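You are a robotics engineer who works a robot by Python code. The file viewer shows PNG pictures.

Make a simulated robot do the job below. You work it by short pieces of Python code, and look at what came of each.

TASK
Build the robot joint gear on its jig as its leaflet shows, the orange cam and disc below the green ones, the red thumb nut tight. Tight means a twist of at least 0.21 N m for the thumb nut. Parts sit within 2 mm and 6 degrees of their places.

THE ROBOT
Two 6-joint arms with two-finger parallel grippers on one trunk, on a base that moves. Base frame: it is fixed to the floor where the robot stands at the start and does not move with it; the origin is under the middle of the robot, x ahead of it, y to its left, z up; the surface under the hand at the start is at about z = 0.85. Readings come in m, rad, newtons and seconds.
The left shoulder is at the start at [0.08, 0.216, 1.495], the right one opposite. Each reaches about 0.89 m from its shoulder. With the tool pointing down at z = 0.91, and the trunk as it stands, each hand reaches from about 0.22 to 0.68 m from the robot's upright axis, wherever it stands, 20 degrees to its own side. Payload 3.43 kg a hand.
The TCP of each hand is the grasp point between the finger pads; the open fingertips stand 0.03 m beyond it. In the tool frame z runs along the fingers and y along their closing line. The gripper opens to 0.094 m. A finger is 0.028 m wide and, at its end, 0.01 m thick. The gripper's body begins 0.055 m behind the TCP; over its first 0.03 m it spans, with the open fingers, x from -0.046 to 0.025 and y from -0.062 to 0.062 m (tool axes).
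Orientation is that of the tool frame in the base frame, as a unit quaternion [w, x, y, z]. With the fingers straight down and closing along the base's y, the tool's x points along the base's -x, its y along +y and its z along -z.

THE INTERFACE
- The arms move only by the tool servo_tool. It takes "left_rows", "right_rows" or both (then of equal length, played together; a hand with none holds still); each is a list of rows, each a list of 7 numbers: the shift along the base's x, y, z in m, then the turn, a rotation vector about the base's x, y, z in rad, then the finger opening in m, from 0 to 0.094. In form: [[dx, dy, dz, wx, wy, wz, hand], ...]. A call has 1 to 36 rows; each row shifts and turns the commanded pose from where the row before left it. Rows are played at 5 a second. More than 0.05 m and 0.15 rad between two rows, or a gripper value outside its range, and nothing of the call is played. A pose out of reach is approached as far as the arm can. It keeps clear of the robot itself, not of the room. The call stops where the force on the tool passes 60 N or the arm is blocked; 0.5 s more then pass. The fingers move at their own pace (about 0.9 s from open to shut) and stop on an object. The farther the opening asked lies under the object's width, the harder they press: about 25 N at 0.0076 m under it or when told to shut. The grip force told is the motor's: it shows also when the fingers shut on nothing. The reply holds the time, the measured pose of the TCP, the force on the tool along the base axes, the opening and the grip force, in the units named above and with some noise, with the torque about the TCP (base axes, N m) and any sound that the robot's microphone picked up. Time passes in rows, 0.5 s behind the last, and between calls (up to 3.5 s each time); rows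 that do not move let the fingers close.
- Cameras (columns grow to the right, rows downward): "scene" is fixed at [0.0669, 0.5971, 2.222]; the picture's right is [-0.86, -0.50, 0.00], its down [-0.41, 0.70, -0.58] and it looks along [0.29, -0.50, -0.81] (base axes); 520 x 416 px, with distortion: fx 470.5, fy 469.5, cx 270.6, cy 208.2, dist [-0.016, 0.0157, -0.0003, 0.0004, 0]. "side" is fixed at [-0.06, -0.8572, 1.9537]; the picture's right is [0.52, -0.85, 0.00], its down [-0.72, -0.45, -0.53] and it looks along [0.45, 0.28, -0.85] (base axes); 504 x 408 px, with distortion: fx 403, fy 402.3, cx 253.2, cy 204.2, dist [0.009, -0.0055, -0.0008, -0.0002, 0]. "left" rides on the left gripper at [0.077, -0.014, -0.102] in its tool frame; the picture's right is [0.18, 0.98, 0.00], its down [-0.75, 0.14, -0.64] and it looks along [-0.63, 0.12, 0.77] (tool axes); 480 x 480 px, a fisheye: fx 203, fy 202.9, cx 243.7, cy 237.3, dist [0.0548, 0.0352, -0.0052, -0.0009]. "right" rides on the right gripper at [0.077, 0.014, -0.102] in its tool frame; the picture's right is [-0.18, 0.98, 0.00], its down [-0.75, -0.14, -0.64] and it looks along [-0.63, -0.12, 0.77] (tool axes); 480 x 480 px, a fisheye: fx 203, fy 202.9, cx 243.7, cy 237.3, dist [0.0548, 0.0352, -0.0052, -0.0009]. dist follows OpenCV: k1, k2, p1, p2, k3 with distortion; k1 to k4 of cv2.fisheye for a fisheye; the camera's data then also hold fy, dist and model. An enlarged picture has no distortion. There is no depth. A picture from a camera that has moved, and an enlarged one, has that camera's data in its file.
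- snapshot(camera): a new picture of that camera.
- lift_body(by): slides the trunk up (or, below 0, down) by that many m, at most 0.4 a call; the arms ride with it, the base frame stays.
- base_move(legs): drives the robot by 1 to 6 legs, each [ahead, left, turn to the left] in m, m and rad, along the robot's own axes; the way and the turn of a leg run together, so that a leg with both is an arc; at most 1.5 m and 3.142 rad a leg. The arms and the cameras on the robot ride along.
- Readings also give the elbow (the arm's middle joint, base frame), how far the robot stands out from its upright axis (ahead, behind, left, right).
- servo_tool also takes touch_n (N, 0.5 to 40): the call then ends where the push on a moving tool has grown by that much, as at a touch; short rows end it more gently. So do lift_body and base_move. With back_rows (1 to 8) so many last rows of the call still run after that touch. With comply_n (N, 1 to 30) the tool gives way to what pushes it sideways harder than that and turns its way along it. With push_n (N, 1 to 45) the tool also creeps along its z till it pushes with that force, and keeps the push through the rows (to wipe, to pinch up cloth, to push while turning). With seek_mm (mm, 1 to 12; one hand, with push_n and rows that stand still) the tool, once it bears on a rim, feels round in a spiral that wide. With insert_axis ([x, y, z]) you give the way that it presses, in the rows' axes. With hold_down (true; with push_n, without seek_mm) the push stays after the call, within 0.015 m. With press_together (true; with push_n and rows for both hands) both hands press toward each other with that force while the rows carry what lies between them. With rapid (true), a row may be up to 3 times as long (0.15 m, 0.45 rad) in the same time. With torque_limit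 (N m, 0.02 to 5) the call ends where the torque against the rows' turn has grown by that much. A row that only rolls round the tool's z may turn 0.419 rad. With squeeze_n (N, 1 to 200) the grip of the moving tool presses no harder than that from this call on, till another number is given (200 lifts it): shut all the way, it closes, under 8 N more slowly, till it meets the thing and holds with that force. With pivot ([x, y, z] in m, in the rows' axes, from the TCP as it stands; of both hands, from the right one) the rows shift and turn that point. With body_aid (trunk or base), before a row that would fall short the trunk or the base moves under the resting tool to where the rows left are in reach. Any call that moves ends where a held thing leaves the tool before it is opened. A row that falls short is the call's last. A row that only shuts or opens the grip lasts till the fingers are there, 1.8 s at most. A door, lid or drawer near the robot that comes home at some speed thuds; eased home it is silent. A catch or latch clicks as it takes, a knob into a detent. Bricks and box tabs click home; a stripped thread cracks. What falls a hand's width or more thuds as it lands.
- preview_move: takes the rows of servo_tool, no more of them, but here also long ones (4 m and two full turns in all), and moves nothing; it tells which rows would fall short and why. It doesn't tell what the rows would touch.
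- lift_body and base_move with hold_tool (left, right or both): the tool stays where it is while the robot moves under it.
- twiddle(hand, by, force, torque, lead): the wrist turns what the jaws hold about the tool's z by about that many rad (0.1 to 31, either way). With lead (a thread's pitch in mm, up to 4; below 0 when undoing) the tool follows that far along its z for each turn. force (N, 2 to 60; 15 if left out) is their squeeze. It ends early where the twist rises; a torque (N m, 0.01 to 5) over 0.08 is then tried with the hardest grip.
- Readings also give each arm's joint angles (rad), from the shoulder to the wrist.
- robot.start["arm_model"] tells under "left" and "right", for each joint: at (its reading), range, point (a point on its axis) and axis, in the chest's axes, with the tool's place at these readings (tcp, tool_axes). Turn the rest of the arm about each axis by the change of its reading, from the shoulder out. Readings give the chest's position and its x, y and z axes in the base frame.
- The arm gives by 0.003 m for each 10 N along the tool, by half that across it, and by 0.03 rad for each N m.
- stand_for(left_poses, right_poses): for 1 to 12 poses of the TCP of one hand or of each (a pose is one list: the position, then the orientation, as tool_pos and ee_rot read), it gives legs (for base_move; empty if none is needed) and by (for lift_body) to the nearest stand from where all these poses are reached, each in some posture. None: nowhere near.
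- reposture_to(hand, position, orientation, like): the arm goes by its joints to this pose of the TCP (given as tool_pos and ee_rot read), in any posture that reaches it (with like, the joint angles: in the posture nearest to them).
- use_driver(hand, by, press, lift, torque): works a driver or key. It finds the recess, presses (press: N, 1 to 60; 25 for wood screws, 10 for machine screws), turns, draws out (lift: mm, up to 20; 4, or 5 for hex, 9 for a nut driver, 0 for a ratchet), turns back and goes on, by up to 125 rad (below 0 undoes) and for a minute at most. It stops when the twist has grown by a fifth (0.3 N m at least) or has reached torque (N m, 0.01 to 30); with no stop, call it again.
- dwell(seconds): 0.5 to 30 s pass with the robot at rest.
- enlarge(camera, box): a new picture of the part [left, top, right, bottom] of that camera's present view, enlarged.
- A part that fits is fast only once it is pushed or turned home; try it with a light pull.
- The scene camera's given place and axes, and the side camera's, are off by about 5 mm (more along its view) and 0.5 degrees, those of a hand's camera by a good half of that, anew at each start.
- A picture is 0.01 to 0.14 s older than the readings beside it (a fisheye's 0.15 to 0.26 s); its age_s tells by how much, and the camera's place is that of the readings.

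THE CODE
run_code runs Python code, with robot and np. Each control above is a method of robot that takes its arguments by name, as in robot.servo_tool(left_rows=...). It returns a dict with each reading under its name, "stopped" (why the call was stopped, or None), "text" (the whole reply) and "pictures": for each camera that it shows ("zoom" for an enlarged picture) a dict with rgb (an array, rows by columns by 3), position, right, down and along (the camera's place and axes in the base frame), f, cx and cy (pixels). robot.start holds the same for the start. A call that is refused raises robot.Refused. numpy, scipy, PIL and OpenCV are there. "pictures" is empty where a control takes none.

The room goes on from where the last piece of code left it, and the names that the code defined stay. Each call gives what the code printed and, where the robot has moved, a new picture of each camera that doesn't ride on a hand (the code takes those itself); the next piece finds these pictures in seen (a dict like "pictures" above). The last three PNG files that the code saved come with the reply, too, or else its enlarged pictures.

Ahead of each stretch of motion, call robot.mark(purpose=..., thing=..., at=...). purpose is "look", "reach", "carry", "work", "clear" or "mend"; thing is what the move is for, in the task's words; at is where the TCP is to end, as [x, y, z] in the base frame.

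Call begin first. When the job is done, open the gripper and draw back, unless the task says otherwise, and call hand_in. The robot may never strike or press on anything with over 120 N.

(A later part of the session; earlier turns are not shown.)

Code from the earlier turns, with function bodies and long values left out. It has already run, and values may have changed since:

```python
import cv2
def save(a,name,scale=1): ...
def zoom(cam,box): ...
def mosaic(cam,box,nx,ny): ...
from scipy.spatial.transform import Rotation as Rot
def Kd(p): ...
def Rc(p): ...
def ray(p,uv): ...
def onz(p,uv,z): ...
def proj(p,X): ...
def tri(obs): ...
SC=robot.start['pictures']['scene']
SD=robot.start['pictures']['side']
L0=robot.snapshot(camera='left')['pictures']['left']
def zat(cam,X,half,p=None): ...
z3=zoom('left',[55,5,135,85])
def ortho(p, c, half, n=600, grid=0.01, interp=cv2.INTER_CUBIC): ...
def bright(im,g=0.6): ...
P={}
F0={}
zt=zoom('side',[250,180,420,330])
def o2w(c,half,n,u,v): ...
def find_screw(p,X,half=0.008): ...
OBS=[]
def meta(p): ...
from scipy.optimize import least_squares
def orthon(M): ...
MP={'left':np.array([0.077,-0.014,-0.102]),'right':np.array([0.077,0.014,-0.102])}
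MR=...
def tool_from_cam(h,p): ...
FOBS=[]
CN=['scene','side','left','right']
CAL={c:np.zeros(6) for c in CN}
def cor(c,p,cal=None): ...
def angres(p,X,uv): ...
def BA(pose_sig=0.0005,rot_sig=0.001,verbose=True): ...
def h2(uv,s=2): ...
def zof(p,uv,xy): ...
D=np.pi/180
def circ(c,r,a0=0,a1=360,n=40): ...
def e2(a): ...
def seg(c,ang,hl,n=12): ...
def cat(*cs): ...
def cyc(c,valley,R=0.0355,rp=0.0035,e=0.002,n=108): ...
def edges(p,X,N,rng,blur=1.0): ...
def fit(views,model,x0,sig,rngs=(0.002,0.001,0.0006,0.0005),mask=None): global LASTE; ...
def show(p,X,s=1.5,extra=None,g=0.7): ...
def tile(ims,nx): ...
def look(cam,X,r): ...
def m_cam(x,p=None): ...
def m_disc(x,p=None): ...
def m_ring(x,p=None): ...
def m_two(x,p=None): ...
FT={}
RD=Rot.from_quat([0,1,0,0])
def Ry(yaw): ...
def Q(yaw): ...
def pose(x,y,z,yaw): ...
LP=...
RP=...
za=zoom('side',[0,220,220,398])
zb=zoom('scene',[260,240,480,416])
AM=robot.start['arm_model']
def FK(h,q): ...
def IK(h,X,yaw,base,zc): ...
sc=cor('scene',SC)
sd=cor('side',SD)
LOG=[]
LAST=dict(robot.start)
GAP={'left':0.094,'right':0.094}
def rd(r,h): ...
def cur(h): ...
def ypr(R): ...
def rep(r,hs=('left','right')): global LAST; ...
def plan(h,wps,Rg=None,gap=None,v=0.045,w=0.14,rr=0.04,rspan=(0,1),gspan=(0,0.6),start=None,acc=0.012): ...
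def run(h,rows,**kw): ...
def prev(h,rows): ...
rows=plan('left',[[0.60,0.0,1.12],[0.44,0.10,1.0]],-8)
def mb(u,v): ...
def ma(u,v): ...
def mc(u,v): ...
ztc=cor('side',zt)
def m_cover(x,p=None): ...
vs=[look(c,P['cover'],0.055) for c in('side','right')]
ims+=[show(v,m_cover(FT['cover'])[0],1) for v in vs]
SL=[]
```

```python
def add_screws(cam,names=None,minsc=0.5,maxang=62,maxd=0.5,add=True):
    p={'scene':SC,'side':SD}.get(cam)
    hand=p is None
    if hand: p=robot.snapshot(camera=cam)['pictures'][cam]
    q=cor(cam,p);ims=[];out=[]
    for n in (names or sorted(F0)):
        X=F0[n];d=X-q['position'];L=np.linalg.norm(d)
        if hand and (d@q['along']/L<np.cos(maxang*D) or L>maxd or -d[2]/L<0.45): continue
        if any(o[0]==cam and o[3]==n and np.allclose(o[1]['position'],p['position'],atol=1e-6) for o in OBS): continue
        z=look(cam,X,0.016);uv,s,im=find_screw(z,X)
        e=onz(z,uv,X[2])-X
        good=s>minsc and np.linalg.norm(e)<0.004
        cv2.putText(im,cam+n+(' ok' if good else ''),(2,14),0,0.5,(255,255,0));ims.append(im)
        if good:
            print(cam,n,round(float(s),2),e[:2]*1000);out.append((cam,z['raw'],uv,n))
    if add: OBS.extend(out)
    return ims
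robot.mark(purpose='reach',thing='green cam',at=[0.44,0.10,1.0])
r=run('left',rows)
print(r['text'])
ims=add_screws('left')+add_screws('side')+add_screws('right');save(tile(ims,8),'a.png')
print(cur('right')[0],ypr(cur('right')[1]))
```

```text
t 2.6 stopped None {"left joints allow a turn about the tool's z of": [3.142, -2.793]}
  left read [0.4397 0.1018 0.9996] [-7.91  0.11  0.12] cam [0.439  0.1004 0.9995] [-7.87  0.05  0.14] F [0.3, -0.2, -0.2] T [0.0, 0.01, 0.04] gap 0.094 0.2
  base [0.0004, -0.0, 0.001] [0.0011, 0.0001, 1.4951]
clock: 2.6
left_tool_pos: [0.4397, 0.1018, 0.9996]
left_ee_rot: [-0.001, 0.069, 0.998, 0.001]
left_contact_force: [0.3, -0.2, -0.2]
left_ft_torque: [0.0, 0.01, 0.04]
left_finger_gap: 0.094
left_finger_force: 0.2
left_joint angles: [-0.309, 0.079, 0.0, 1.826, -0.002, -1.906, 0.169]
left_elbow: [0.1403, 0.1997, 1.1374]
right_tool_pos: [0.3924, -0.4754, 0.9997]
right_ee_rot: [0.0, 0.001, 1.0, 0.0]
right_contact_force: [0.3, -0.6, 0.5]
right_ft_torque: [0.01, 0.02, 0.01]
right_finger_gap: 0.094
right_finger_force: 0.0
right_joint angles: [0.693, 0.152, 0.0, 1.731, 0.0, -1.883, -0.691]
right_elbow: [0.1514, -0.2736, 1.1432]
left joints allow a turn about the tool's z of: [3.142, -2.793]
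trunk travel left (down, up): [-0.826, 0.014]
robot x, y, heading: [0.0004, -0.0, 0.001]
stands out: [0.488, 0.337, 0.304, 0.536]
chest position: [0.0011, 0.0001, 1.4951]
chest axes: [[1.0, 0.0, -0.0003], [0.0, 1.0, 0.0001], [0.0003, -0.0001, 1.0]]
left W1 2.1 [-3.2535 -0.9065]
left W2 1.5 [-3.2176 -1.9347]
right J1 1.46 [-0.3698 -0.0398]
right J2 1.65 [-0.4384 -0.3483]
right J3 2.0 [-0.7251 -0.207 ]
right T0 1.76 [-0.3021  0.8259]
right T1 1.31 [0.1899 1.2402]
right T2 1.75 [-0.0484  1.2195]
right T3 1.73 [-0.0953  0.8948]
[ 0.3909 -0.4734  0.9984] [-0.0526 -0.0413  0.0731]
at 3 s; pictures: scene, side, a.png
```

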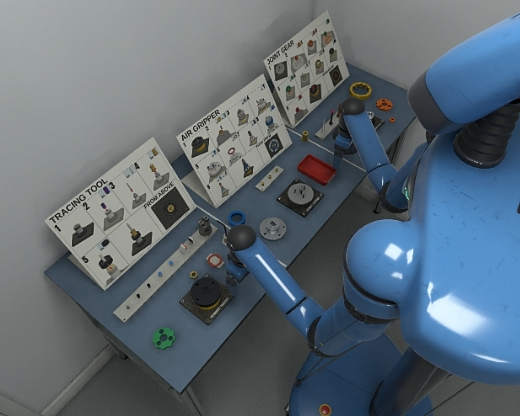

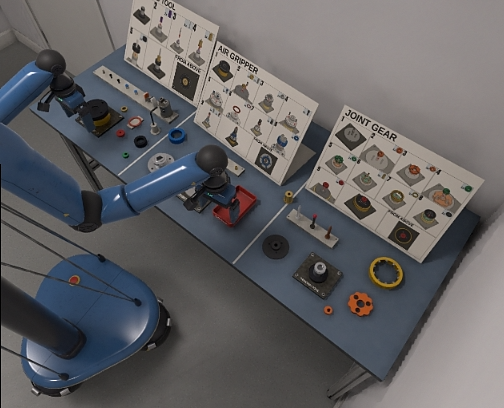

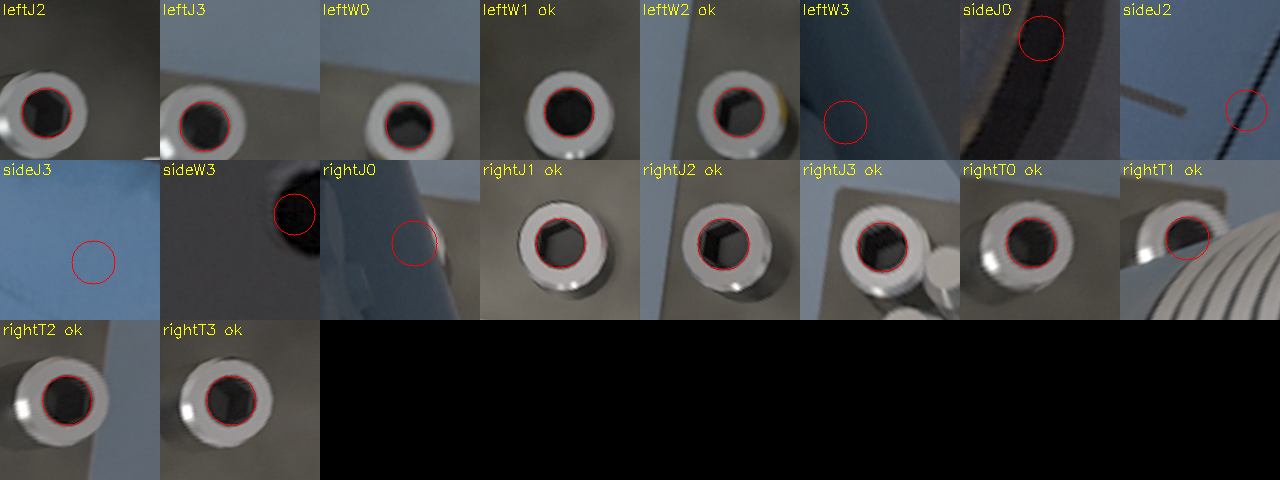

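```python
OBS[:]=[o for o in OBS if not(o[0]=='right' and o[3]=='T1')]
for n in('J2','J3','W0'):
    X=F0[n]+[-0.004,0.002,0];z=look('left',X,0.016);uv,s,im=find_screw(z,X);OBS.append(('left',z['raw'],uv,n))
for o in OBS:
    if o[0]=='right' and o[3] in('J1','J3','T3'): print(o[3],onz(cor('right',o[1]),o[2],F0[o[3]][2])*1000,(o[2]-[o[1]['cx'],o[1]['cy']])/o[1]['f'])
V=BA(0.0003,0.0005)
for r_ in (robot.start,LOG[-1]):
  for h in('left','right'):
    t,R=FK(h,r_[h+'_joint angles']);print(h,t+[0,0,1.495],r_[h+'_tool_pos'])
```

```text
J1 [ 415.4801 -371.487   861.356 ] [ 0.438  -0.3703]
J3 [ 538.6768 -281.4124  861.3524] [ 0.7107 -0.0215]
T3 [ 379.5011 -740.7969  860.3959] [-1.0299 -0.2454]
J1 [ 415.5946 -371.6936  861.356 ] [ 0.4381 -0.3701]
J3 [ 538.6367 -281.7302  861.3524] [ 0.7109 -0.0213]
T3 [ 379.7269 -740.5604  860.3959] [-1.0303 -0.2449]
right 1 -1 [-0.0135  0.067 ]
right -1 -1 [ 0.1143 -0.0961]
right 1 1 [ 0.1454 -0.0771]
right -1 1 [-0.3793 -0.046 ]
left 1 -1 [-0.0596 -0.0399]
left -1 -1 [0.1016 0.06  ]
left 1 1 [-0.1038  0.0768]
left -1 1 [0.0577 0.0718]
cost 31.572978743788973
scene [ 1.487   3.805  -4.3789 -9.0226  0.5613  3.1566] [2.1936 2.6776 1.7685 1.5832 1.2843 1.1554]
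side [ 4.6257 -0.6543 -1.5424 -4.1304  3.1542  4.4822] [2.0729 2.5768 2.9268 2.0137 1.7356 1.0451]
left [ 1.5289 -1.1011  7.0964  0.1916 -0.6623  0.2672] [0.1838 0.4491 1.1909 1.0901 0.9595 0.9442]
right [ 3.0434 -0.3267  2.6436  7.0267 -5.0559 -3.6912] [0.2177 0.4991 1.2209 1.6391 1.1387 0.9528]
J0 [ 0.5249 -0.3868  0.8604] [0.7196 0.3882 1.23  ]
J1 [ 0.4159 -0.3718  0.8604] [0.6571 0.2917 1.2292]
J2 [ 0.4302 -0.2671  0.8603] [0.6621 0.3037 1.2288]
J3 [ 0.5391 -0.2818  0.8604] [0.718  0.2941 1.2297]
T0 [ 0.4614 -0.7526  0.8599] [0.9109 0.8958 1.4068]
T1 [ 0.449  -0.8438  0.8598] [0.9568 1.1399 1.4078]
T2 [ 0.3676 -0.8327  0.8598] [0.8403 1.0593 1.4098]
T3 [ 0.38   -0.7414  0.8598] [0.8011 0.8192 1.4049]
W0 [0.5898 0.1058 0.8606] [0.8389 0.3724 1.2868]
W1 [0.4847 0.1201 0.8606] [0.7842 0.3764 1.2866]
W2 [0.4998 0.231  0.8606] [0.8482 0.4854 1.29  ]
W3 [0.6048 0.2167 0.8606] [0.9004 0.482  1.2888]
left [0.3609 0.0968 1.1016] [ 0.1229  1.8217 -0.0707 -0.4245  0.1935 -0.7407]
left [ 0.561  -0.0339  1.2845] [ 0.2763 -1.6882  0.07    0.4366 -0.0347  0.8337]
right [ 0.3135 -0.4594  1.1008] [-0.1839  0.0415  0.2249 -0.0107 -0.0778 -0.0034]
right [ 0.3138 -0.4595  1.1004] [-0.1224  0.0347 -0.15    0.0244 -0.1155  0.0236]
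[0.0136 0.0472 0.0298]
left [ 0.6368 -0.0184  1.1826] [0.6372, -0.0198, 1.1828]
right [ 0.3914 -0.4741  1.0006] [0.3922, -0.4753, 1.0]
left [0.4393 0.1014 1.0011] [0.4397, 0.1018, 0.9996]
right [ 0.3914 -0.4742  1.    ] [0.3924, -0.4754, 0.9997]
at 3 s; pictures: 205_zoom.png, 207_zoom.png, 209_zoom.png
```

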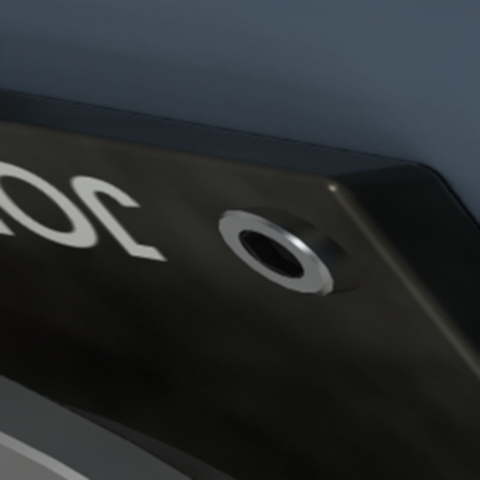

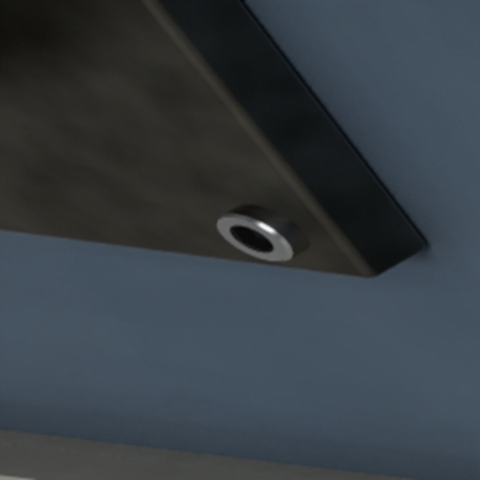

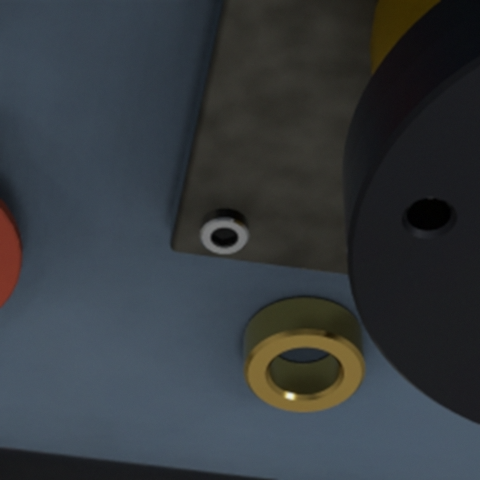

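```python
robot.mark(purpose='reach',thing='orange cam',at=[0.328,-0.869,0.97])
rows=plan('right',[[0.197,-0.570,0.97]],-143.3,gap=0.045)
prev('right',rows)
r=run('right',rows)
ims=add_screws('side')+add_screws('scene')+add_screws('right');save(tile(ims,8),'a.png')
ZJ=[look('side',[0.4775,-0.3268,0.895],0.035),look('scene',[0.4775,-0.3268,0.895],0.035)]
ZJW=[look('side',[0.4775,-0.3268,0.88],0.065),look('scene',[0.4775,-0.3268,0.88],0.065)]
ZSL=[[look(c,[*X[:2],0.875],0.02) for c in('side','scene')] for X in SL]
save(tile([show(v,None,1.8) for v in ZJ],2),'b.png')
```

```text
22 rows: every row is in reach
t 7.3 stopped None {"right joints allow a turn about the tool's z of": [1.745, -4.189]}
  right read [ 0.1989 -0.5707  0.9714] [-143.28    0.4     0.11] cam [ 0.1985 -0.571   0.9708] [-143.38    0.26    0.07] F [0.6, 0.1, 0.5] T [0.02, 0.01, 0.01] gap 0.0447 0.0
  base [0.0004, -0.0, 0.001] [0.0008, 0.0001, 1.4951]
side J0 1.75 [0.1321 0.1148]
side J2 1.55 [0.0293 0.2928]
side J3 1.78 [0.1404 0.1611]
scene T0 1.87 [-0.1536 -0.052 ]
scene T1 1.87 [-0.2023  0.1138]
scene T3 1.78 [ 0.0018 -0.2344]
at 7 s; pictures: scene, side, a.png, b.png
```

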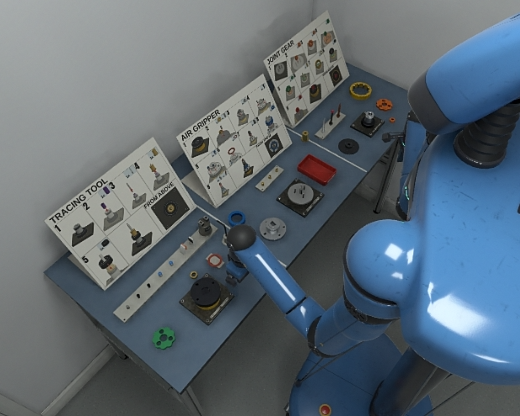

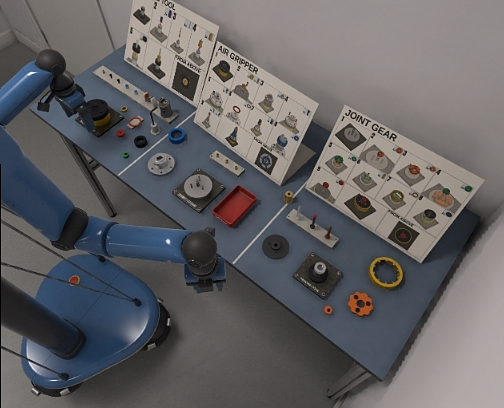

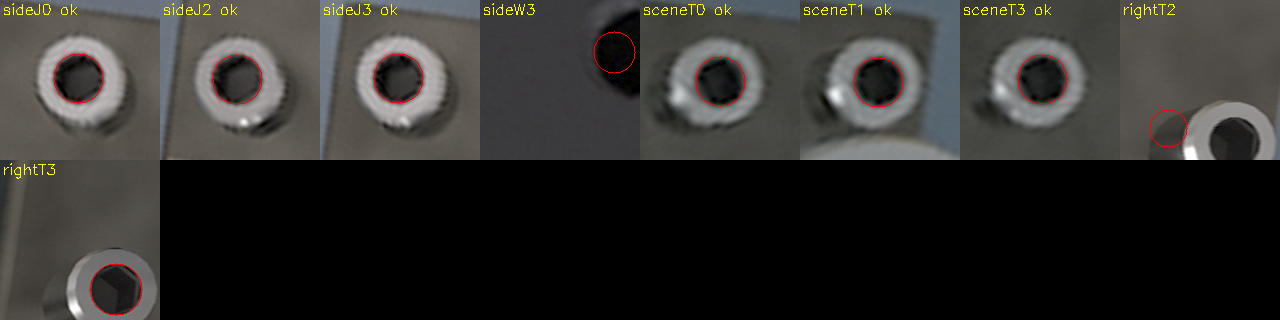

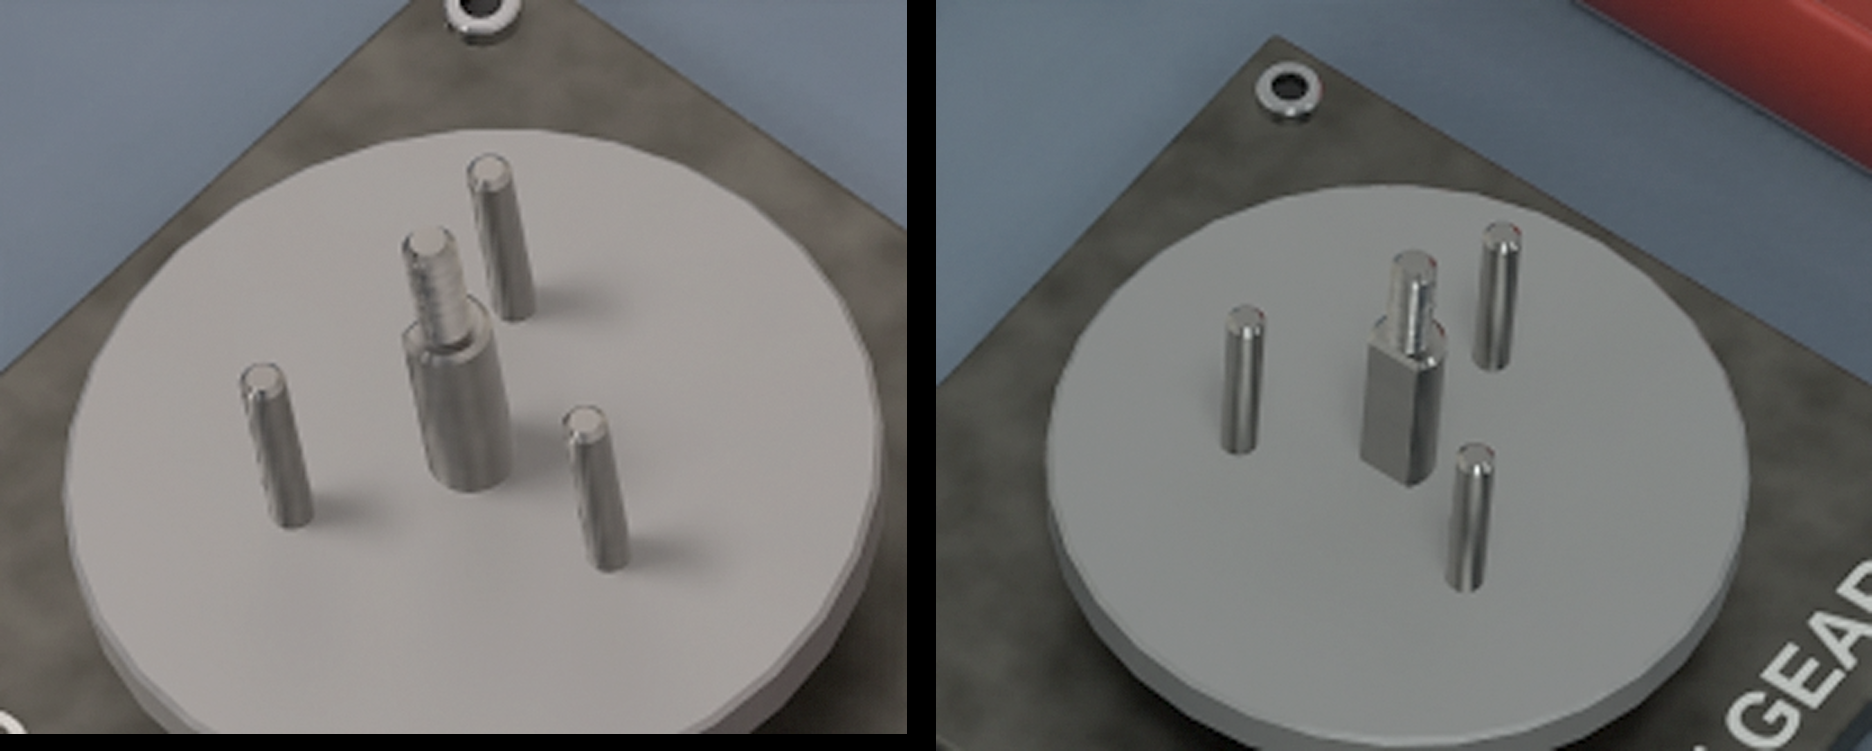

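```python
for n,d in(('T2',[-0.0062,-0.0034,0]),('T3',[-0.005,-0.0036,0])):
    X=F0[n]+d;z=look('right',X,0.016);uv,s,im=find_screw(z,X);OBS.append(('right',z['raw'],uv,n));print(s)
KEEP={n:[look(c,FT[n][:3],r) for c in('side','scene')] for n,r in(('ocam',.02),('odisc',.05),('ring',.07),('cover',.06),('gcam',.02),('gdisc',.05),('nut',.025))}
def recor(v):
    o=cor(v['cam'],dict(v['raw'],rgb=v['rgb']));o['raw']=v['raw'];o['cam']=v['cam'];return o
t,R=cur('right');R=R.as_matrix()
zf=look('right',t+R@[0,0,0.03],0.035)
save(show(zf,np.array([t+R@[sx*0.0136,sy*(0.0447/2+0.0002),0.0298] for sx in(-1,1) for sy in(-1,1)]),3),'a.png')
save(robot.snapshot(camera='right')['pictures']['right']['rgb'],'b.png',2)
```

```text
1.7253
1.4372127
at 7 s; pictures: a.png, b.png
```

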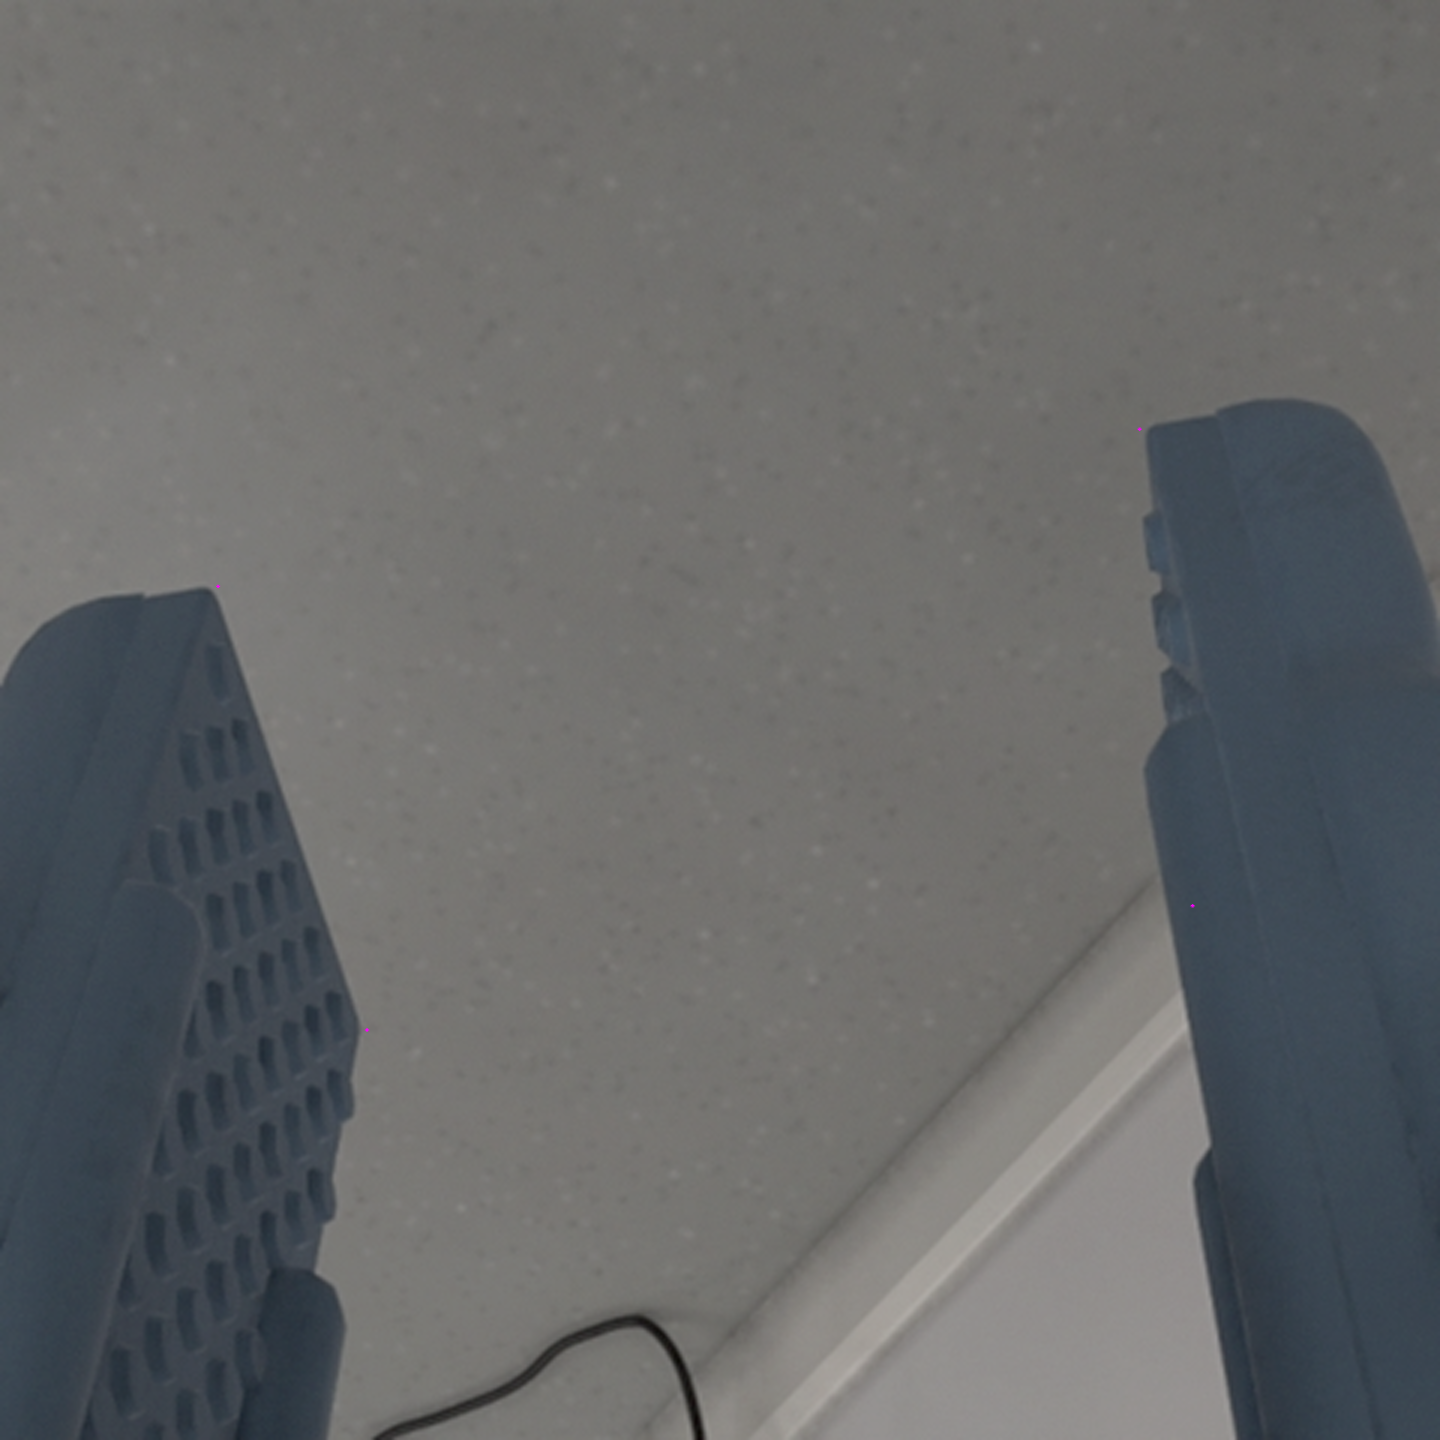

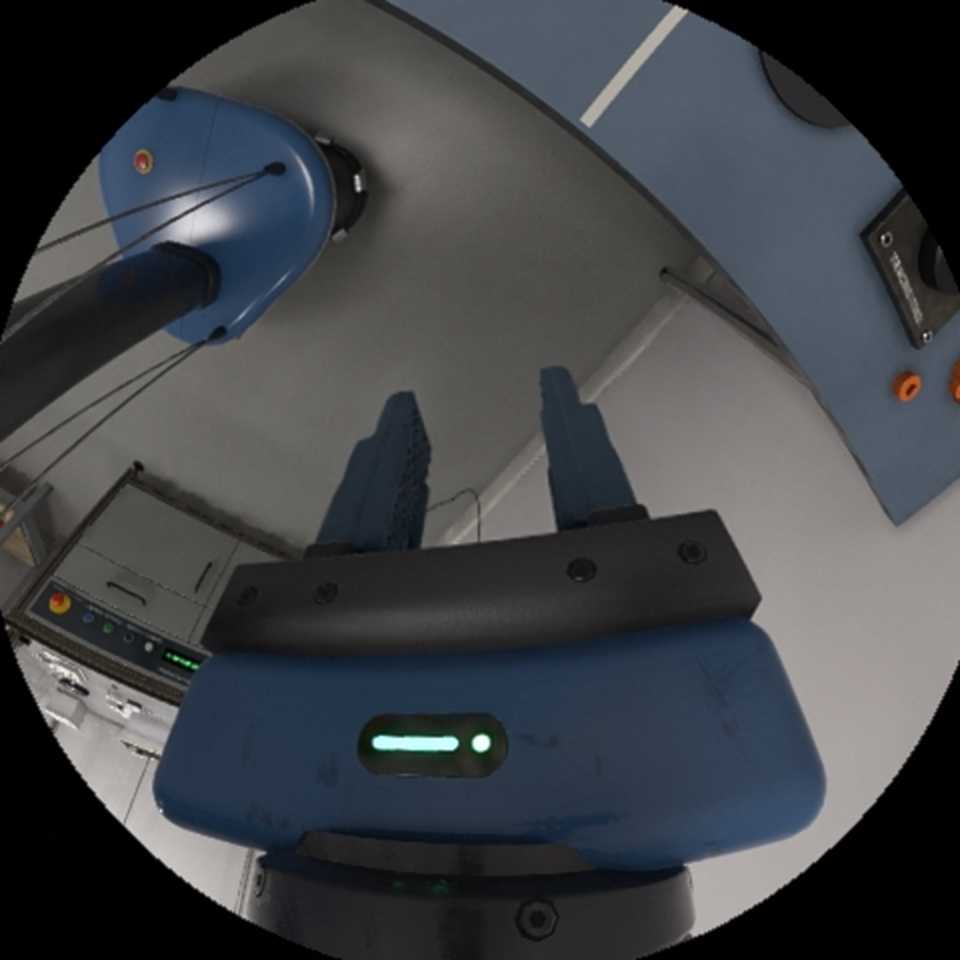

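```python
pr=cor('right',robot.snapshot(camera='right')['pictures']['right'])
print('cabinet foot',onz(pr,h2((137,467)),0),'cable',onz(pr,h2((440,507)),0),'leg',onz(pr,h2((664,272)),0),'wheel',onz(pr,h2((366,185)),0.1))
FOBS[:]=[o+(0.094,) for o in FOBS]
for sy,sx,uv in[(-1,1,(214,587)),(-1,-1,(361,1029)),(1,1,(1146,427))]: FOBS.append(('right',zf['raw'],h2(uv,3),sx,sy,0.0447))
OBS[:]=[o for o in OBS if not(o[0]=='right' and abs(o[1]['position'][0]-0.3138)<1e-4)]
def BA(pose_sig=0.0018,rot_sig=0.003,verbose=True):
    names=sorted({o[3] for o in OBS})
    views=sorted({(o[0],tuple(o[1]['position'])) for o in OBS if o[0] in('left','right')})
    nF=len(names);nV=len(views)
    ci=np.array([CN.index(o[0]) for o in OBS]);fi=np.array([names.index(o[3]) for o in OBS])
    vi=np.array([views.index((o[0],tuple(o[1]['position']))) if o[0] in('left','right') else nV for o in OBS])
    RR=np.array([orthon(Rc(o[1])) for o in OBS]);PP=np.array([o[1]['position'] for o in OBS])
    def nv(p,uv): v=np.r_[(np.array(uv)-[p['cx'],p['cy']])/p['f'],1];return v/np.linalg.norm(v)
    def basis(v): a=np.cross(v,[1,0,0]);a/=np.linalg.norm(a);return np.array([a,np.cross(v,a)])
    BB=np.array([basis(nv(o[1],o[2])) for o in OBS]);FB=np.array([basis(nv(o[1],o[2])) for o in FOBS])
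    def un(x): return x[:24].reshape(4,6),x[24:24+3*nF].reshape(-1,3),x[24+3*nF:-3].reshape(-1,6),x[-3:]
    def f(x,show=False):
        cal,F,V,fg=un(x);d=cal[ci]+np.vstack([V,np.zeros(6)])[vi]
        c=np.einsum('nji,nj->ni',RR,F[fi]-PP)-d[:,:3];c=Rot.from_rotvec(-d[:,3:]).apply(c)
        e=np.einsum('nij,nj->ni',BB,c);r=[e.ravel()/0.0001]
        if show:
            for o,ee in zip(OBS,e):
                if np.linalg.norm(ee)>0.0002: print(o[0],o[3],ee*1000)
        for (h,p,uv,sx,sy,g),B in zip(FOBS,FB):
            d=cal[CN.index(h)];c=MR[h].T@(np.array([fg[0]*sx,(g/2+fg[1])*sy,fg[2]])-MP[h])-d[:3]
            ee=B@Rot.from_rotvec(-d[3:]).apply(c);r.append(ee/0.00012)
            if show and np.linalg.norm(ee)>0.00015: print(h,sx,sy,ee*1000)
        r.append((cal/np.array([[.005,.005,.01,.009,.009,.009]]*2+[[.003,.003,.005,.005,.005,.005]]*2)).ravel())
        r.append((V/([pose_sig]*3+[rot_sig]*3)).ravel())
        r.append((fg-[0.014,0.0005,0.03])/[0.0005,0.0004,0.0005])
        G=dict(zip(names,F));zz=np.array([G[n][2] for n in names if n[0] in 'JWT' and len(n)==2]);r.append((zz-zz.mean())/0.00005)
        r.append(np.array([np.linalg.norm(G[a]-G[b])-L for a,b,L in(('J0','J1',.11),('J2','J3',.11),('J1','J2',.106),('J3','J0',.106))])/0.0002)
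        return np.concatenate(r)
    x0=np.r_[np.concatenate([CAL[c] for c in CN]),np.concatenate([F0[n] for n in names]),np.zeros(6*nV),[0.014,0.0005,0.03]]
    s=least_squares(f,x0,x_scale=0.001,loss='soft_l1',f_scale=3)
    cal,F,V,fg=un(s.x); sd=un(np.sqrt(np.diag(np.linalg.pinv(s.jac.T@s.jac))))
    if verbose:
        f(s.x,True); print('cost',s.cost)
        for i,c in enumerate(CN): print(c,cal[i]*1000,(sd[0][i]*1000).round(1))
        for i,n in enumerate(names): print(n,F[i],(sd[1][i]*1000).round(1))
        for i,v in enumerate(views):
            R=RR[list(vi).index(i)];print(v[0],np.array(v[1]),R@V[i,:3]*1000,R@V[i,3:]*1000)
        print(fg)
    CAL.update(zip(CN,cal));F0.update(zip(names,F));global FG;FG=fg;return dict(zip(views,V))
V=BA()
```

```text
cabinet foot [-1.1563  0.4294 -0.    ] cable [-0.7506 -0.8296  0.    ] leg [ 0.2966 -1.0306  0.    ] wheel [ 0.1594 -0.2886  0.1   ]
right 1 1 [ 0.2376 -0.0878]
right -1 1 [-0.3255  0.0328]
cost 18.525920690403844
scene [ 1.0959  3.8086 -6.5951 -8.6152  1.6343  4.24  ] [2.1 2.  1.9 1.1 1.2 1.4]
side [ 4.4099  0.4933 -2.9504 -3.8647  2.9415  5.8069] [1.7 1.8 1.7 1.2 1.1 1.4]
left [ 1.6502 -0.9951  5.6442 -0.3021 -1.5582  0.1081] [0.3 0.4 0.6 2.1 2.  1.2]
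right [ 2.499  -0.1727  1.0118  6.6755 -1.2642 -4.3809] [0.4 0.5 0.6 2.7 2.1 1.3]
J0 [ 0.5233 -0.3873  0.8619] [1.  1.  1.2]
J1 [ 0.4143 -0.3723  0.8619] [1.  0.9 1.2]
J2 [ 0.4288 -0.2673  0.8619] [1.  0.9 1.2]
J3 [ 0.5377 -0.2823  0.8619] [1.  1.  1.2]
T0 [ 0.459  -0.7529  0.8619] [1.3 1.1 1.2]
T1 [ 0.4464 -0.8441  0.8619] [1.4 1.1 1.2]
T2 [ 0.3652 -0.8329  0.8619] [1.3 1.1 1.2]
T3 [ 0.3777 -0.7418  0.8619] [1.2 1.1 1.2]
W0 [0.589  0.1054 0.8619] [1.1 1.  1.2]
W1 [0.4839 0.1198 0.8619] [1.1 1.  1.2]
W2 [0.4991 0.2308 0.8619] [1.2 1.1 1.2]
W3 [0.6042 0.2163 0.8619] [1.2 1.1 1.2]
left [0.3609 0.0968 1.1016] [1.2138 0.1059 1.5316] [ 0.052  -0.0015 -0.1254]
left [ 0.561  -0.0339  1.2845] [-1.4014 -0.1573 -0.7837] [ 0.6821  1.2825 -1.8115]
right [ 0.2691 -0.5364  1.0725] [ 0.8849  0.8832 -1.3795] [-1.1482  0.1726  5.9027]
right [ 0.3135 -0.4594  1.1008] [-0.4241 -0.6593  0.6697] [-1.5882  2.3172 -3.9822]
[0.0137 0.0007 0.0299]
at 7 s; pictures: none, as the robot has not moved
```

```python
robot.mark(purpose='reach',thing='orange cam',at=[0.328,-0.869,0.97])
r=rep(robot.base_move(legs=[[0.167,-0.286,-0.05]],hold_tool='left'));print(r['text'])
ims=add_screws('right')+add_screws('left');save(tile(ims,8),'a.png')
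save(robot.snapshot(camera='right')['pictures']['right']['rgb'],'b.png',2)
```

```text
t 13.5 stopped None {'cut short': 'leg 1'}
  left read [0.4389 0.1033 1.0013] [-7.91  0.34  0.02] cam [0.439  0.1025 1.0018] [-7.88  0.13 -0.11] F [-0.6, -0.4, 0.2] T [0.02, 0.03, 0.0] gap 0.094 0.0
  right read [ 0.309  -0.8204  0.9711] [-145.45    0.4     0.12] cam [ 0.3096 -0.8208  0.9706] [-145.65    0.33    0.05] F [0.2, 0.2, -0.2] T [-0.02, 0.03, 0.04] gap 0.0447 0.1
  base [0.1365, -0.2438, -0.038] [0.1342, -0.2427, 1.4945]
clock: 13.5
left_tool_pos: [0.4389, 0.1033, 1.0013]
left_ee_rot: [-0.003, 0.069, 0.998, 0.0]
left_contact_force: [-0.6, -0.4, 0.2]
left_ft_torque: [0.02, 0.03, 0.0]
left_finger_gap: 0.094
left_finger_force: 0.0
left_joint angles: [0.593, -0.26, 0.0, 2.171, -0.002, -1.913, -0.691]
left_elbow: [0.173, -0.0598, 1.1343]
right_tool_pos: [0.309, -0.8204, 0.9711]
right_ee_rot: [-0.002, 0.955, 0.297, -0.003]
right_contact_force: [0.2, 0.2, -0.2]
right_ft_torque: [-0.02, 0.03, 0.04]
right_finger_gap: 0.0447
right_finger_force: 0.1
right_joint angles: [1.246, 0.058, 0.0, 1.759, -0.005, -1.82, 1.251]
right_elbow: [0.2208, -0.5156, 1.1348]
trunk travel left (down, up): [-0.826, 0.014]
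robot x, y, heading: [0.1365, -0.2438, -0.038]
stands out: [0.343, 0.405, 0.421, 0.624]
chest position: [0.1342, -0.2427, 1.4945]
chest axes: [[0.9992, -0.0412, 0.0001], [0.0412, 0.9992, -0.0003], [-0.0001, 0.0003, 1.0]]
cut short: leg 1
right T1 1.48 [2.5371 1.0394]
right T2 1.45 [2.7187 0.8008]
right T3 1.87 [2.4682 0.5344]
left W0 1.79 [2.9425 1.1308]
left W1 2.04 [2.0337 1.0076]
left W2 1.48 [1.7148 1.7128]
at 13 s; pictures: scene, side, a.png, b.png
```

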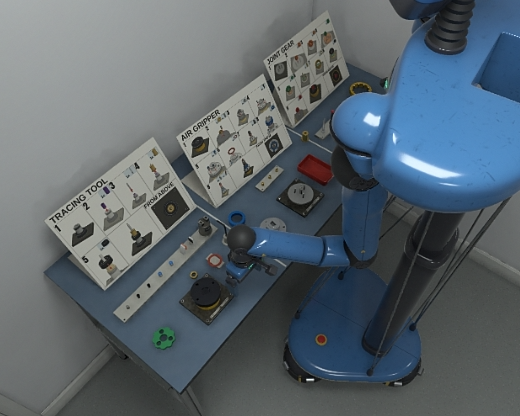

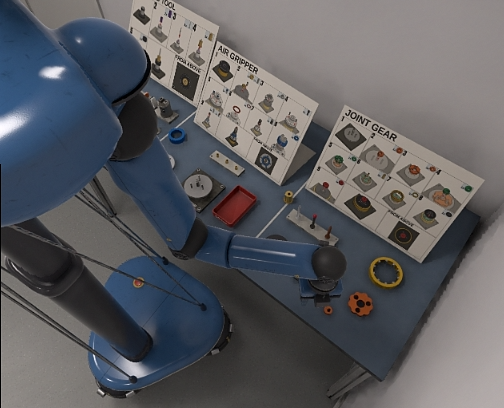

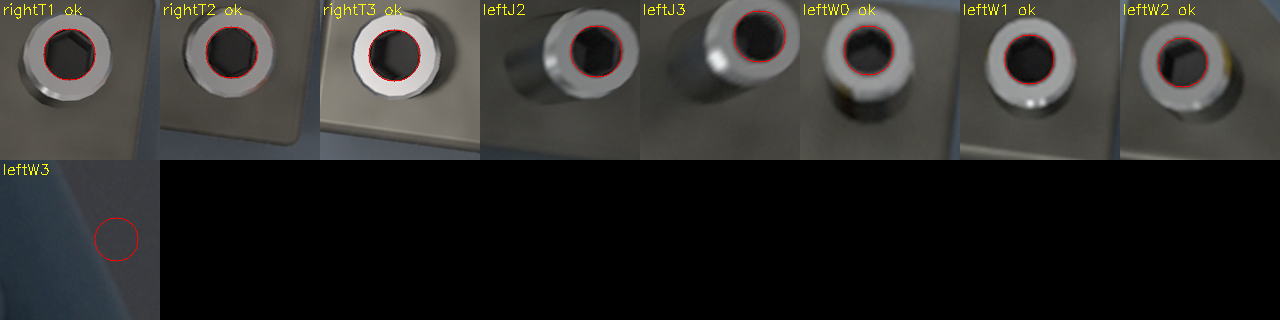

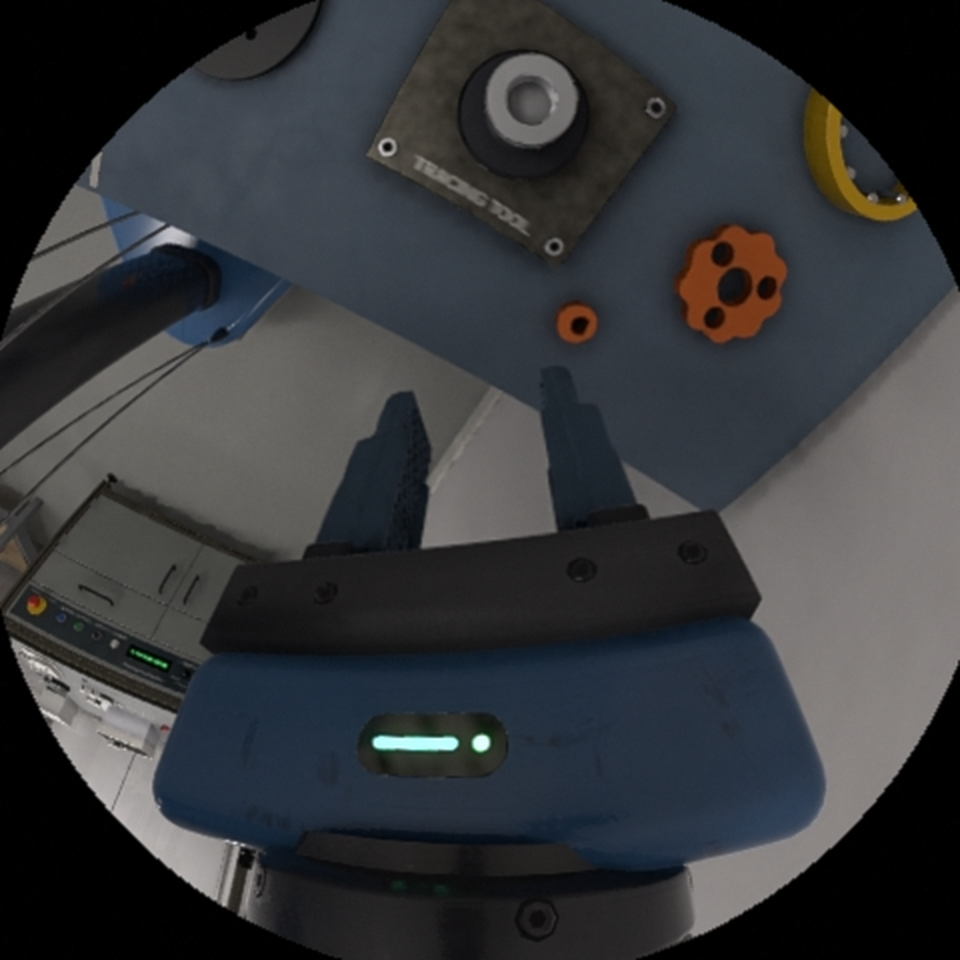

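```python
base=(0.134,-0.243,-0.04)
for zc in(1.495,1.44,1.40,1.36):
    print(zc,'gdisc',IK('left',[0.5856,0.3405,0.88],20,base,zc),'odisc',IK('right',[0.397,-0.933,0.88],-50,base,zc),'ring',IK('right',[0.517,-0.958,0.885],-50,base,zc),'sleeve',IK('right',[0.62,-0.3,0.895],0,base,zc),'jigR',IK('right',[0.478,-0.327,0.97],0,base,zc),'jigL',IK('left',[0.478,-0.327,0.97],0,base,zc),sep='\n  ')
for n,d in(('J2',[0.003,-0.0037,0]),('J3',[0.0045,-0.004,0])):
    X=F0[n]+d;z=look('left',X,0.016);uv,s,im=find_screw(z,X);OBS.append(('left',z['raw'],uv,n))
V=BA()
```

```text
1.495
  gdisc
  [ 0.836  0.561  0.73  -1.291 -0.447  0.662]
  odisc
  [-1.144  0.511  0.816 -1.327  0.311  0.654]
  ring
  far 0.029
  sleeve
  [ 0.411  0.264  1.249 -1.513 -0.371  0.596]
  jigR
  [ 0.498 -0.136  1.96  -1.824 -0.458  0.442]
  jigL
  [-0.819  0.102  1.699 -1.801  0.859  0.506]
1.44
  gdisc
  [ 0.836  0.493  1.026 -1.519 -0.447  0.629]
  odisc
  [-1.144  0.455  1.087 -1.542  0.311  0.621]
  ring
  [-0.97   0.879  0.327 -1.206  0.137  0.683]
  sleeve
  [ 0.411  0.25   1.442 -1.692 -0.371  0.561]
  jigR
  [ 0.498 -0.101  2.102 -2.002 -0.458  0.404]
  jigL
  [-0.819  0.132  1.837 -1.969  0.859  0.473]
1.4
  gdisc
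  [ 0.836  0.478  1.175 -1.654 -0.447  0.608]
  odisc
  [-1.144  0.445  1.229 -1.674  0.311  0.599]
  ring
  [-0.97   0.752  0.711 -1.463  0.137  0.663]
  sleeve
  [ 0.411  0.258  1.557 -1.814 -0.371  0.537]
  jigR
  [ 0.498 -0.057  2.192 -2.135 -0.458  0.379]
  jigL
  [-0.819  0.169  1.922 -2.091  0.859  0.452]
1.36
  gdisc
  [ 0.836  0.482  1.294 -1.776 -0.447  0.588]
  odisc
  [-1.144  0.451  1.345 -1.796  0.311  0.579]
  ring
  [-0.97   0.722  0.892 -1.615  0.137  0.646]
  sleeve
  [ 0.411  0.278  1.654 -1.933 -0.371  0.516]
  jigR
  [ 0.498  0.003  2.27  -2.274 -0.458  0.356]
  jigL
  [-0.819  0.219  1.993 -2.213  0.859  0.433]
right 1 1 [ 0.2373 -0.0874]
right -1 1 [-0.3266  0.0316]
cost 20.690810885214766
scene [ 1.3471  3.5884 -6.8905 -8.7426  1.0473  3.4286] [1.9 1.9 1.8 1.1 1.1 1.2]
side [ 5.1919 -0.2059 -2.5029 -3.7316  2.3995  4.9636] [1.5 1.7 1.5 1.2 1.  1.2]
left [ 1.5076 -0.9844  5.7006 -0.1345 -0.7188  0.3975] [0.3 0.4 0.6 1.8 1.7 1.1]
right [ 2.5094 -0.1459  1.0596  6.9091 -1.321  -4.4248] [0.3 0.5 0.6 2.6 2.  1.3]
J0 [ 0.524  -0.3869  0.862 ] [0.8 0.8 1. ]
J1 [ 0.415 -0.372  0.862] [0.8 0.8 1. ]
J2 [ 0.4294 -0.267   0.862 ] [0.8 0.8 1. ]
J3 [ 0.5384 -0.2818  0.862 ] [0.8 0.8 1. ]
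T0 [ 0.4601 -0.7526  0.862 ] [1.  0.9 1. ]
T1 [ 0.4476 -0.8437  0.862 ] [1.1 1.  1. ]
T2 [ 0.3663 -0.8326  0.862 ] [1.1 0.9 1. ]
T3 [ 0.3788 -0.7415  0.862 ] [1.  0.9 1. ]
W0 [0.5892 0.1059 0.862 ] [1.  0.9 1. ]
W1 [0.4842 0.1202 0.862 ] [1.  0.9 1. ]
W2 [0.4993 0.2312 0.862 ] [1.  0.9 1. ]
W3 [0.6044 0.2169 0.862 ] [1.  0.9 1. ]
left [0.3609 0.0968 1.1016] [1.4159 0.4993 1.7474] [-0.6995 -0.1685  0.5588]
left [0.361  0.0994 1.104 ] [-0.7485 -0.844  -1.4934] [ 2.0928  0.7576 -1.6742]
left [ 0.561  -0.0339  1.2845] [-1.0896  0.3598 -0.5742] [ 0.0463  0.9473 -1.1824]
right [ 0.2691 -0.5364  1.0725] [ 1.6681  1.0892 -1.3127] [-1.3524 -0.337   6.8492]
right [ 0.3135 -0.4594  1.1008] [ 0.3064 -0.4493  0.8223] [-1.5504  2.013  -3.0127]
right [ 0.3817 -0.789   1.0722] [-1.3053 -0.4012  0.7819] [-0.0926  0.7407 -1.371 ]
[0.0137 0.0007 0.0299]
at 13 s; pictures: 286_zoom.png, 288_zoom.png
```

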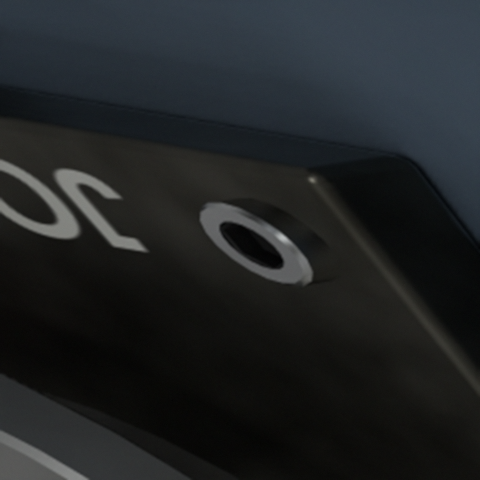

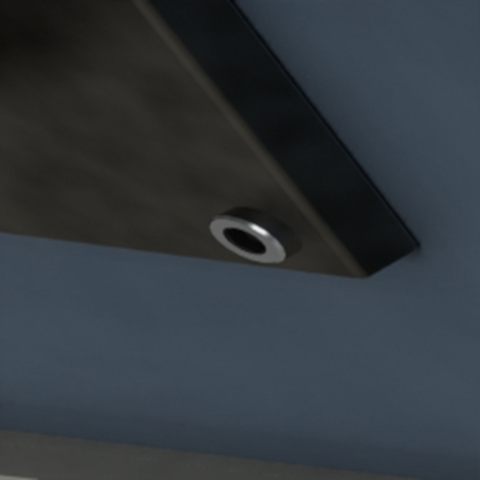

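```python
def refit_parts():
    for n,m in(('ocam',m_cam),('gcam',m_cam),('odisc',m_disc),('gdisc',m_disc),('ring',m_ring),('cover',m_cover),('nut',m_two)):
        vs=[recor(v) for v in KEEP[n]];x=FT[n].copy();print(n,end=' ')
        x[2]={'ocam':.8595,'gcam':.8595,'odisc':.8595,'gdisc':.8595,'ring':.870,'cover':.853,'nut':.866}[n]
        sg=[.01,.01,0]+[0]*(len(x)-3);x=fit(vs[:1],m,x,sg,rngs=(.003,.003,.002,.001))
        sg=[.01,.01,.01,.1 if n!='nut' else .001]+[.001]*(len(x)-4);FT[n]=fit(vs,m,x,sg,rngs=(.0015,.001,.0006,.0005))
refit_parts()
a,b=[recor(v) for v in ZJ];TP={}
for n,u,v in[('A',(489,170),(1246,317)),('B',(585,421),(1502,234)),('C',(262,380),(1476,455)),('S',(429,243),(1415,264))]:
    TP[n],e=tri([(a,h2(u,1.8)),(b,h2(np.array(v)-[936,0],1.8))]);print(n,TP[n],e[0])
JC=np.mean([F0['J%d'%i] for i in range(4)],0);d=F0['J0']-F0['J1']+F0['J3']-F0['J2'];d2=F0['J3']-F0['J0']+F0['J2']-F0['J1'];JA=(np.arctan2(d[1],d[0])/D+np.arctan2(d2[1],d2[0])/D-90)/2;print(JC,JA,(TP['A']+TP['B']+TP['C'])/3)
xp=fit([recor(v) for v in ZJW],lambda x,p:circ(x[:3],x[3],n=90),[*JC[:2],0.878,0.047],[.002,.002,.003,.002])
def jigpts(zp,hd=0.0255,hp=0.027,hs=0.043):
    c=np.r_[JC[:2],zp];fl=(JA+90)
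    cs=[circ(c,0.047,n=90)]
    for z in(0,hd): cs+=[circ(c+[0,0,z],0.005,fl+46,fl+314,16),seg(c+[0,0,z]+0.0035*e2(fl*D),fl*D,0.00357,7)]
    cs+=[circ(c+[0,0,hs],0.002,n=12)]
    for k in range(3):
        p=c+0.021*e2((JA+30+120*k)*D);cs+=[circ(p,0.0025,n=12),circ(p+[0,0,hp],0.0017,n=10)]
    return cat(*cs)[0]
save(tile([show(v,jigpts(0.878),1.8) for v in(a,b)],2),'a.png')
```

```text
ocam fit [ 0.3343 -0.8639  0.8595 -1.5047  0.011   0.002   0.0051  0.0034] n 90 med 0.025 mm
fit [ 0.3348 -0.8639  0.8583 -1.4999  0.011   0.002   0.0051  0.0033] n 183 med 0.026 mm
gcam fit [ 0.4623 -0.0264  0.8595  2.9897  0.011  -0.0019  0.0051  0.0037] n 88 med 0.050 mm
fit [ 0.4618 -0.0271  0.8603  2.9774  0.011  -0.002   0.0051  0.0034] n 127 med 0.031 mm
odisc fit [ 0.3969 -0.9328  0.8595  3.1565  0.0034  0.0113  0.0067  0.021  -0.0005] n 222 med 0.054 mm
fit [ 0.3974 -0.9329  0.8583  3.1565  0.0034  0.0112  0.0067  0.021  -0.0001] n 447 med 0.049 mm
gdisc fit [0.5882 0.3409 0.8595 1.4817 0.0034 0.0112 0.0067 0.021  0.348 ] n 83 med 0.444 mm
fit [0.5875 0.3406 0.8599 1.4821 0.004  0.0112 0.0062 0.0209 0.3437] n 113 med 0.143 mm
ring fit [ 0.5172 -0.9572  0.87   -0.2946  0.046   0.036   0.0035  0.0375] n 209 med 0.114 mm
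fit [ 0.5183 -0.9574  0.8682 -0.2933  0.046   0.036   0.0036  0.0374] n 382 med 0.057 mm
cover fit [ 0.4297 -0.6438  0.853  -0.4283  0.0412  0.0028  0.01    0.0139  0.0053] n 167 med 0.142 mm
fit [ 0.4295 -0.6438  0.8535 -0.4247  0.041   0.0027  0.0099  0.0139  0.0053] n 315 med 0.064 mm
nut fit [0.5263 0.0497 0.866  0.0148 0.0033] n 65 med 0.114 mm
fit [0.5257 0.0487 0.8672 0.0148 0.0032] n 77 med 0.088 mm
A [ 0.4962 -0.3191  0.9052] 4.151433197638273e-05
B [ 0.4739 -0.3478  0.9051] 3.8544469207606886e-05
C [ 0.46   -0.3143  0.9051] 7.497808814354699e-05
S [ 0.4767 -0.327   0.9202] 8.868637663287243e-05
[ 0.4767 -0.3269  0.862 ] -7.764872415867913 [ 0.4767 -0.3271  0.9051]
fit [ 0.4767 -0.3269  0.8782  0.0458] n 183 med 0.063 mm
at 13 s; pictures: a.png
```

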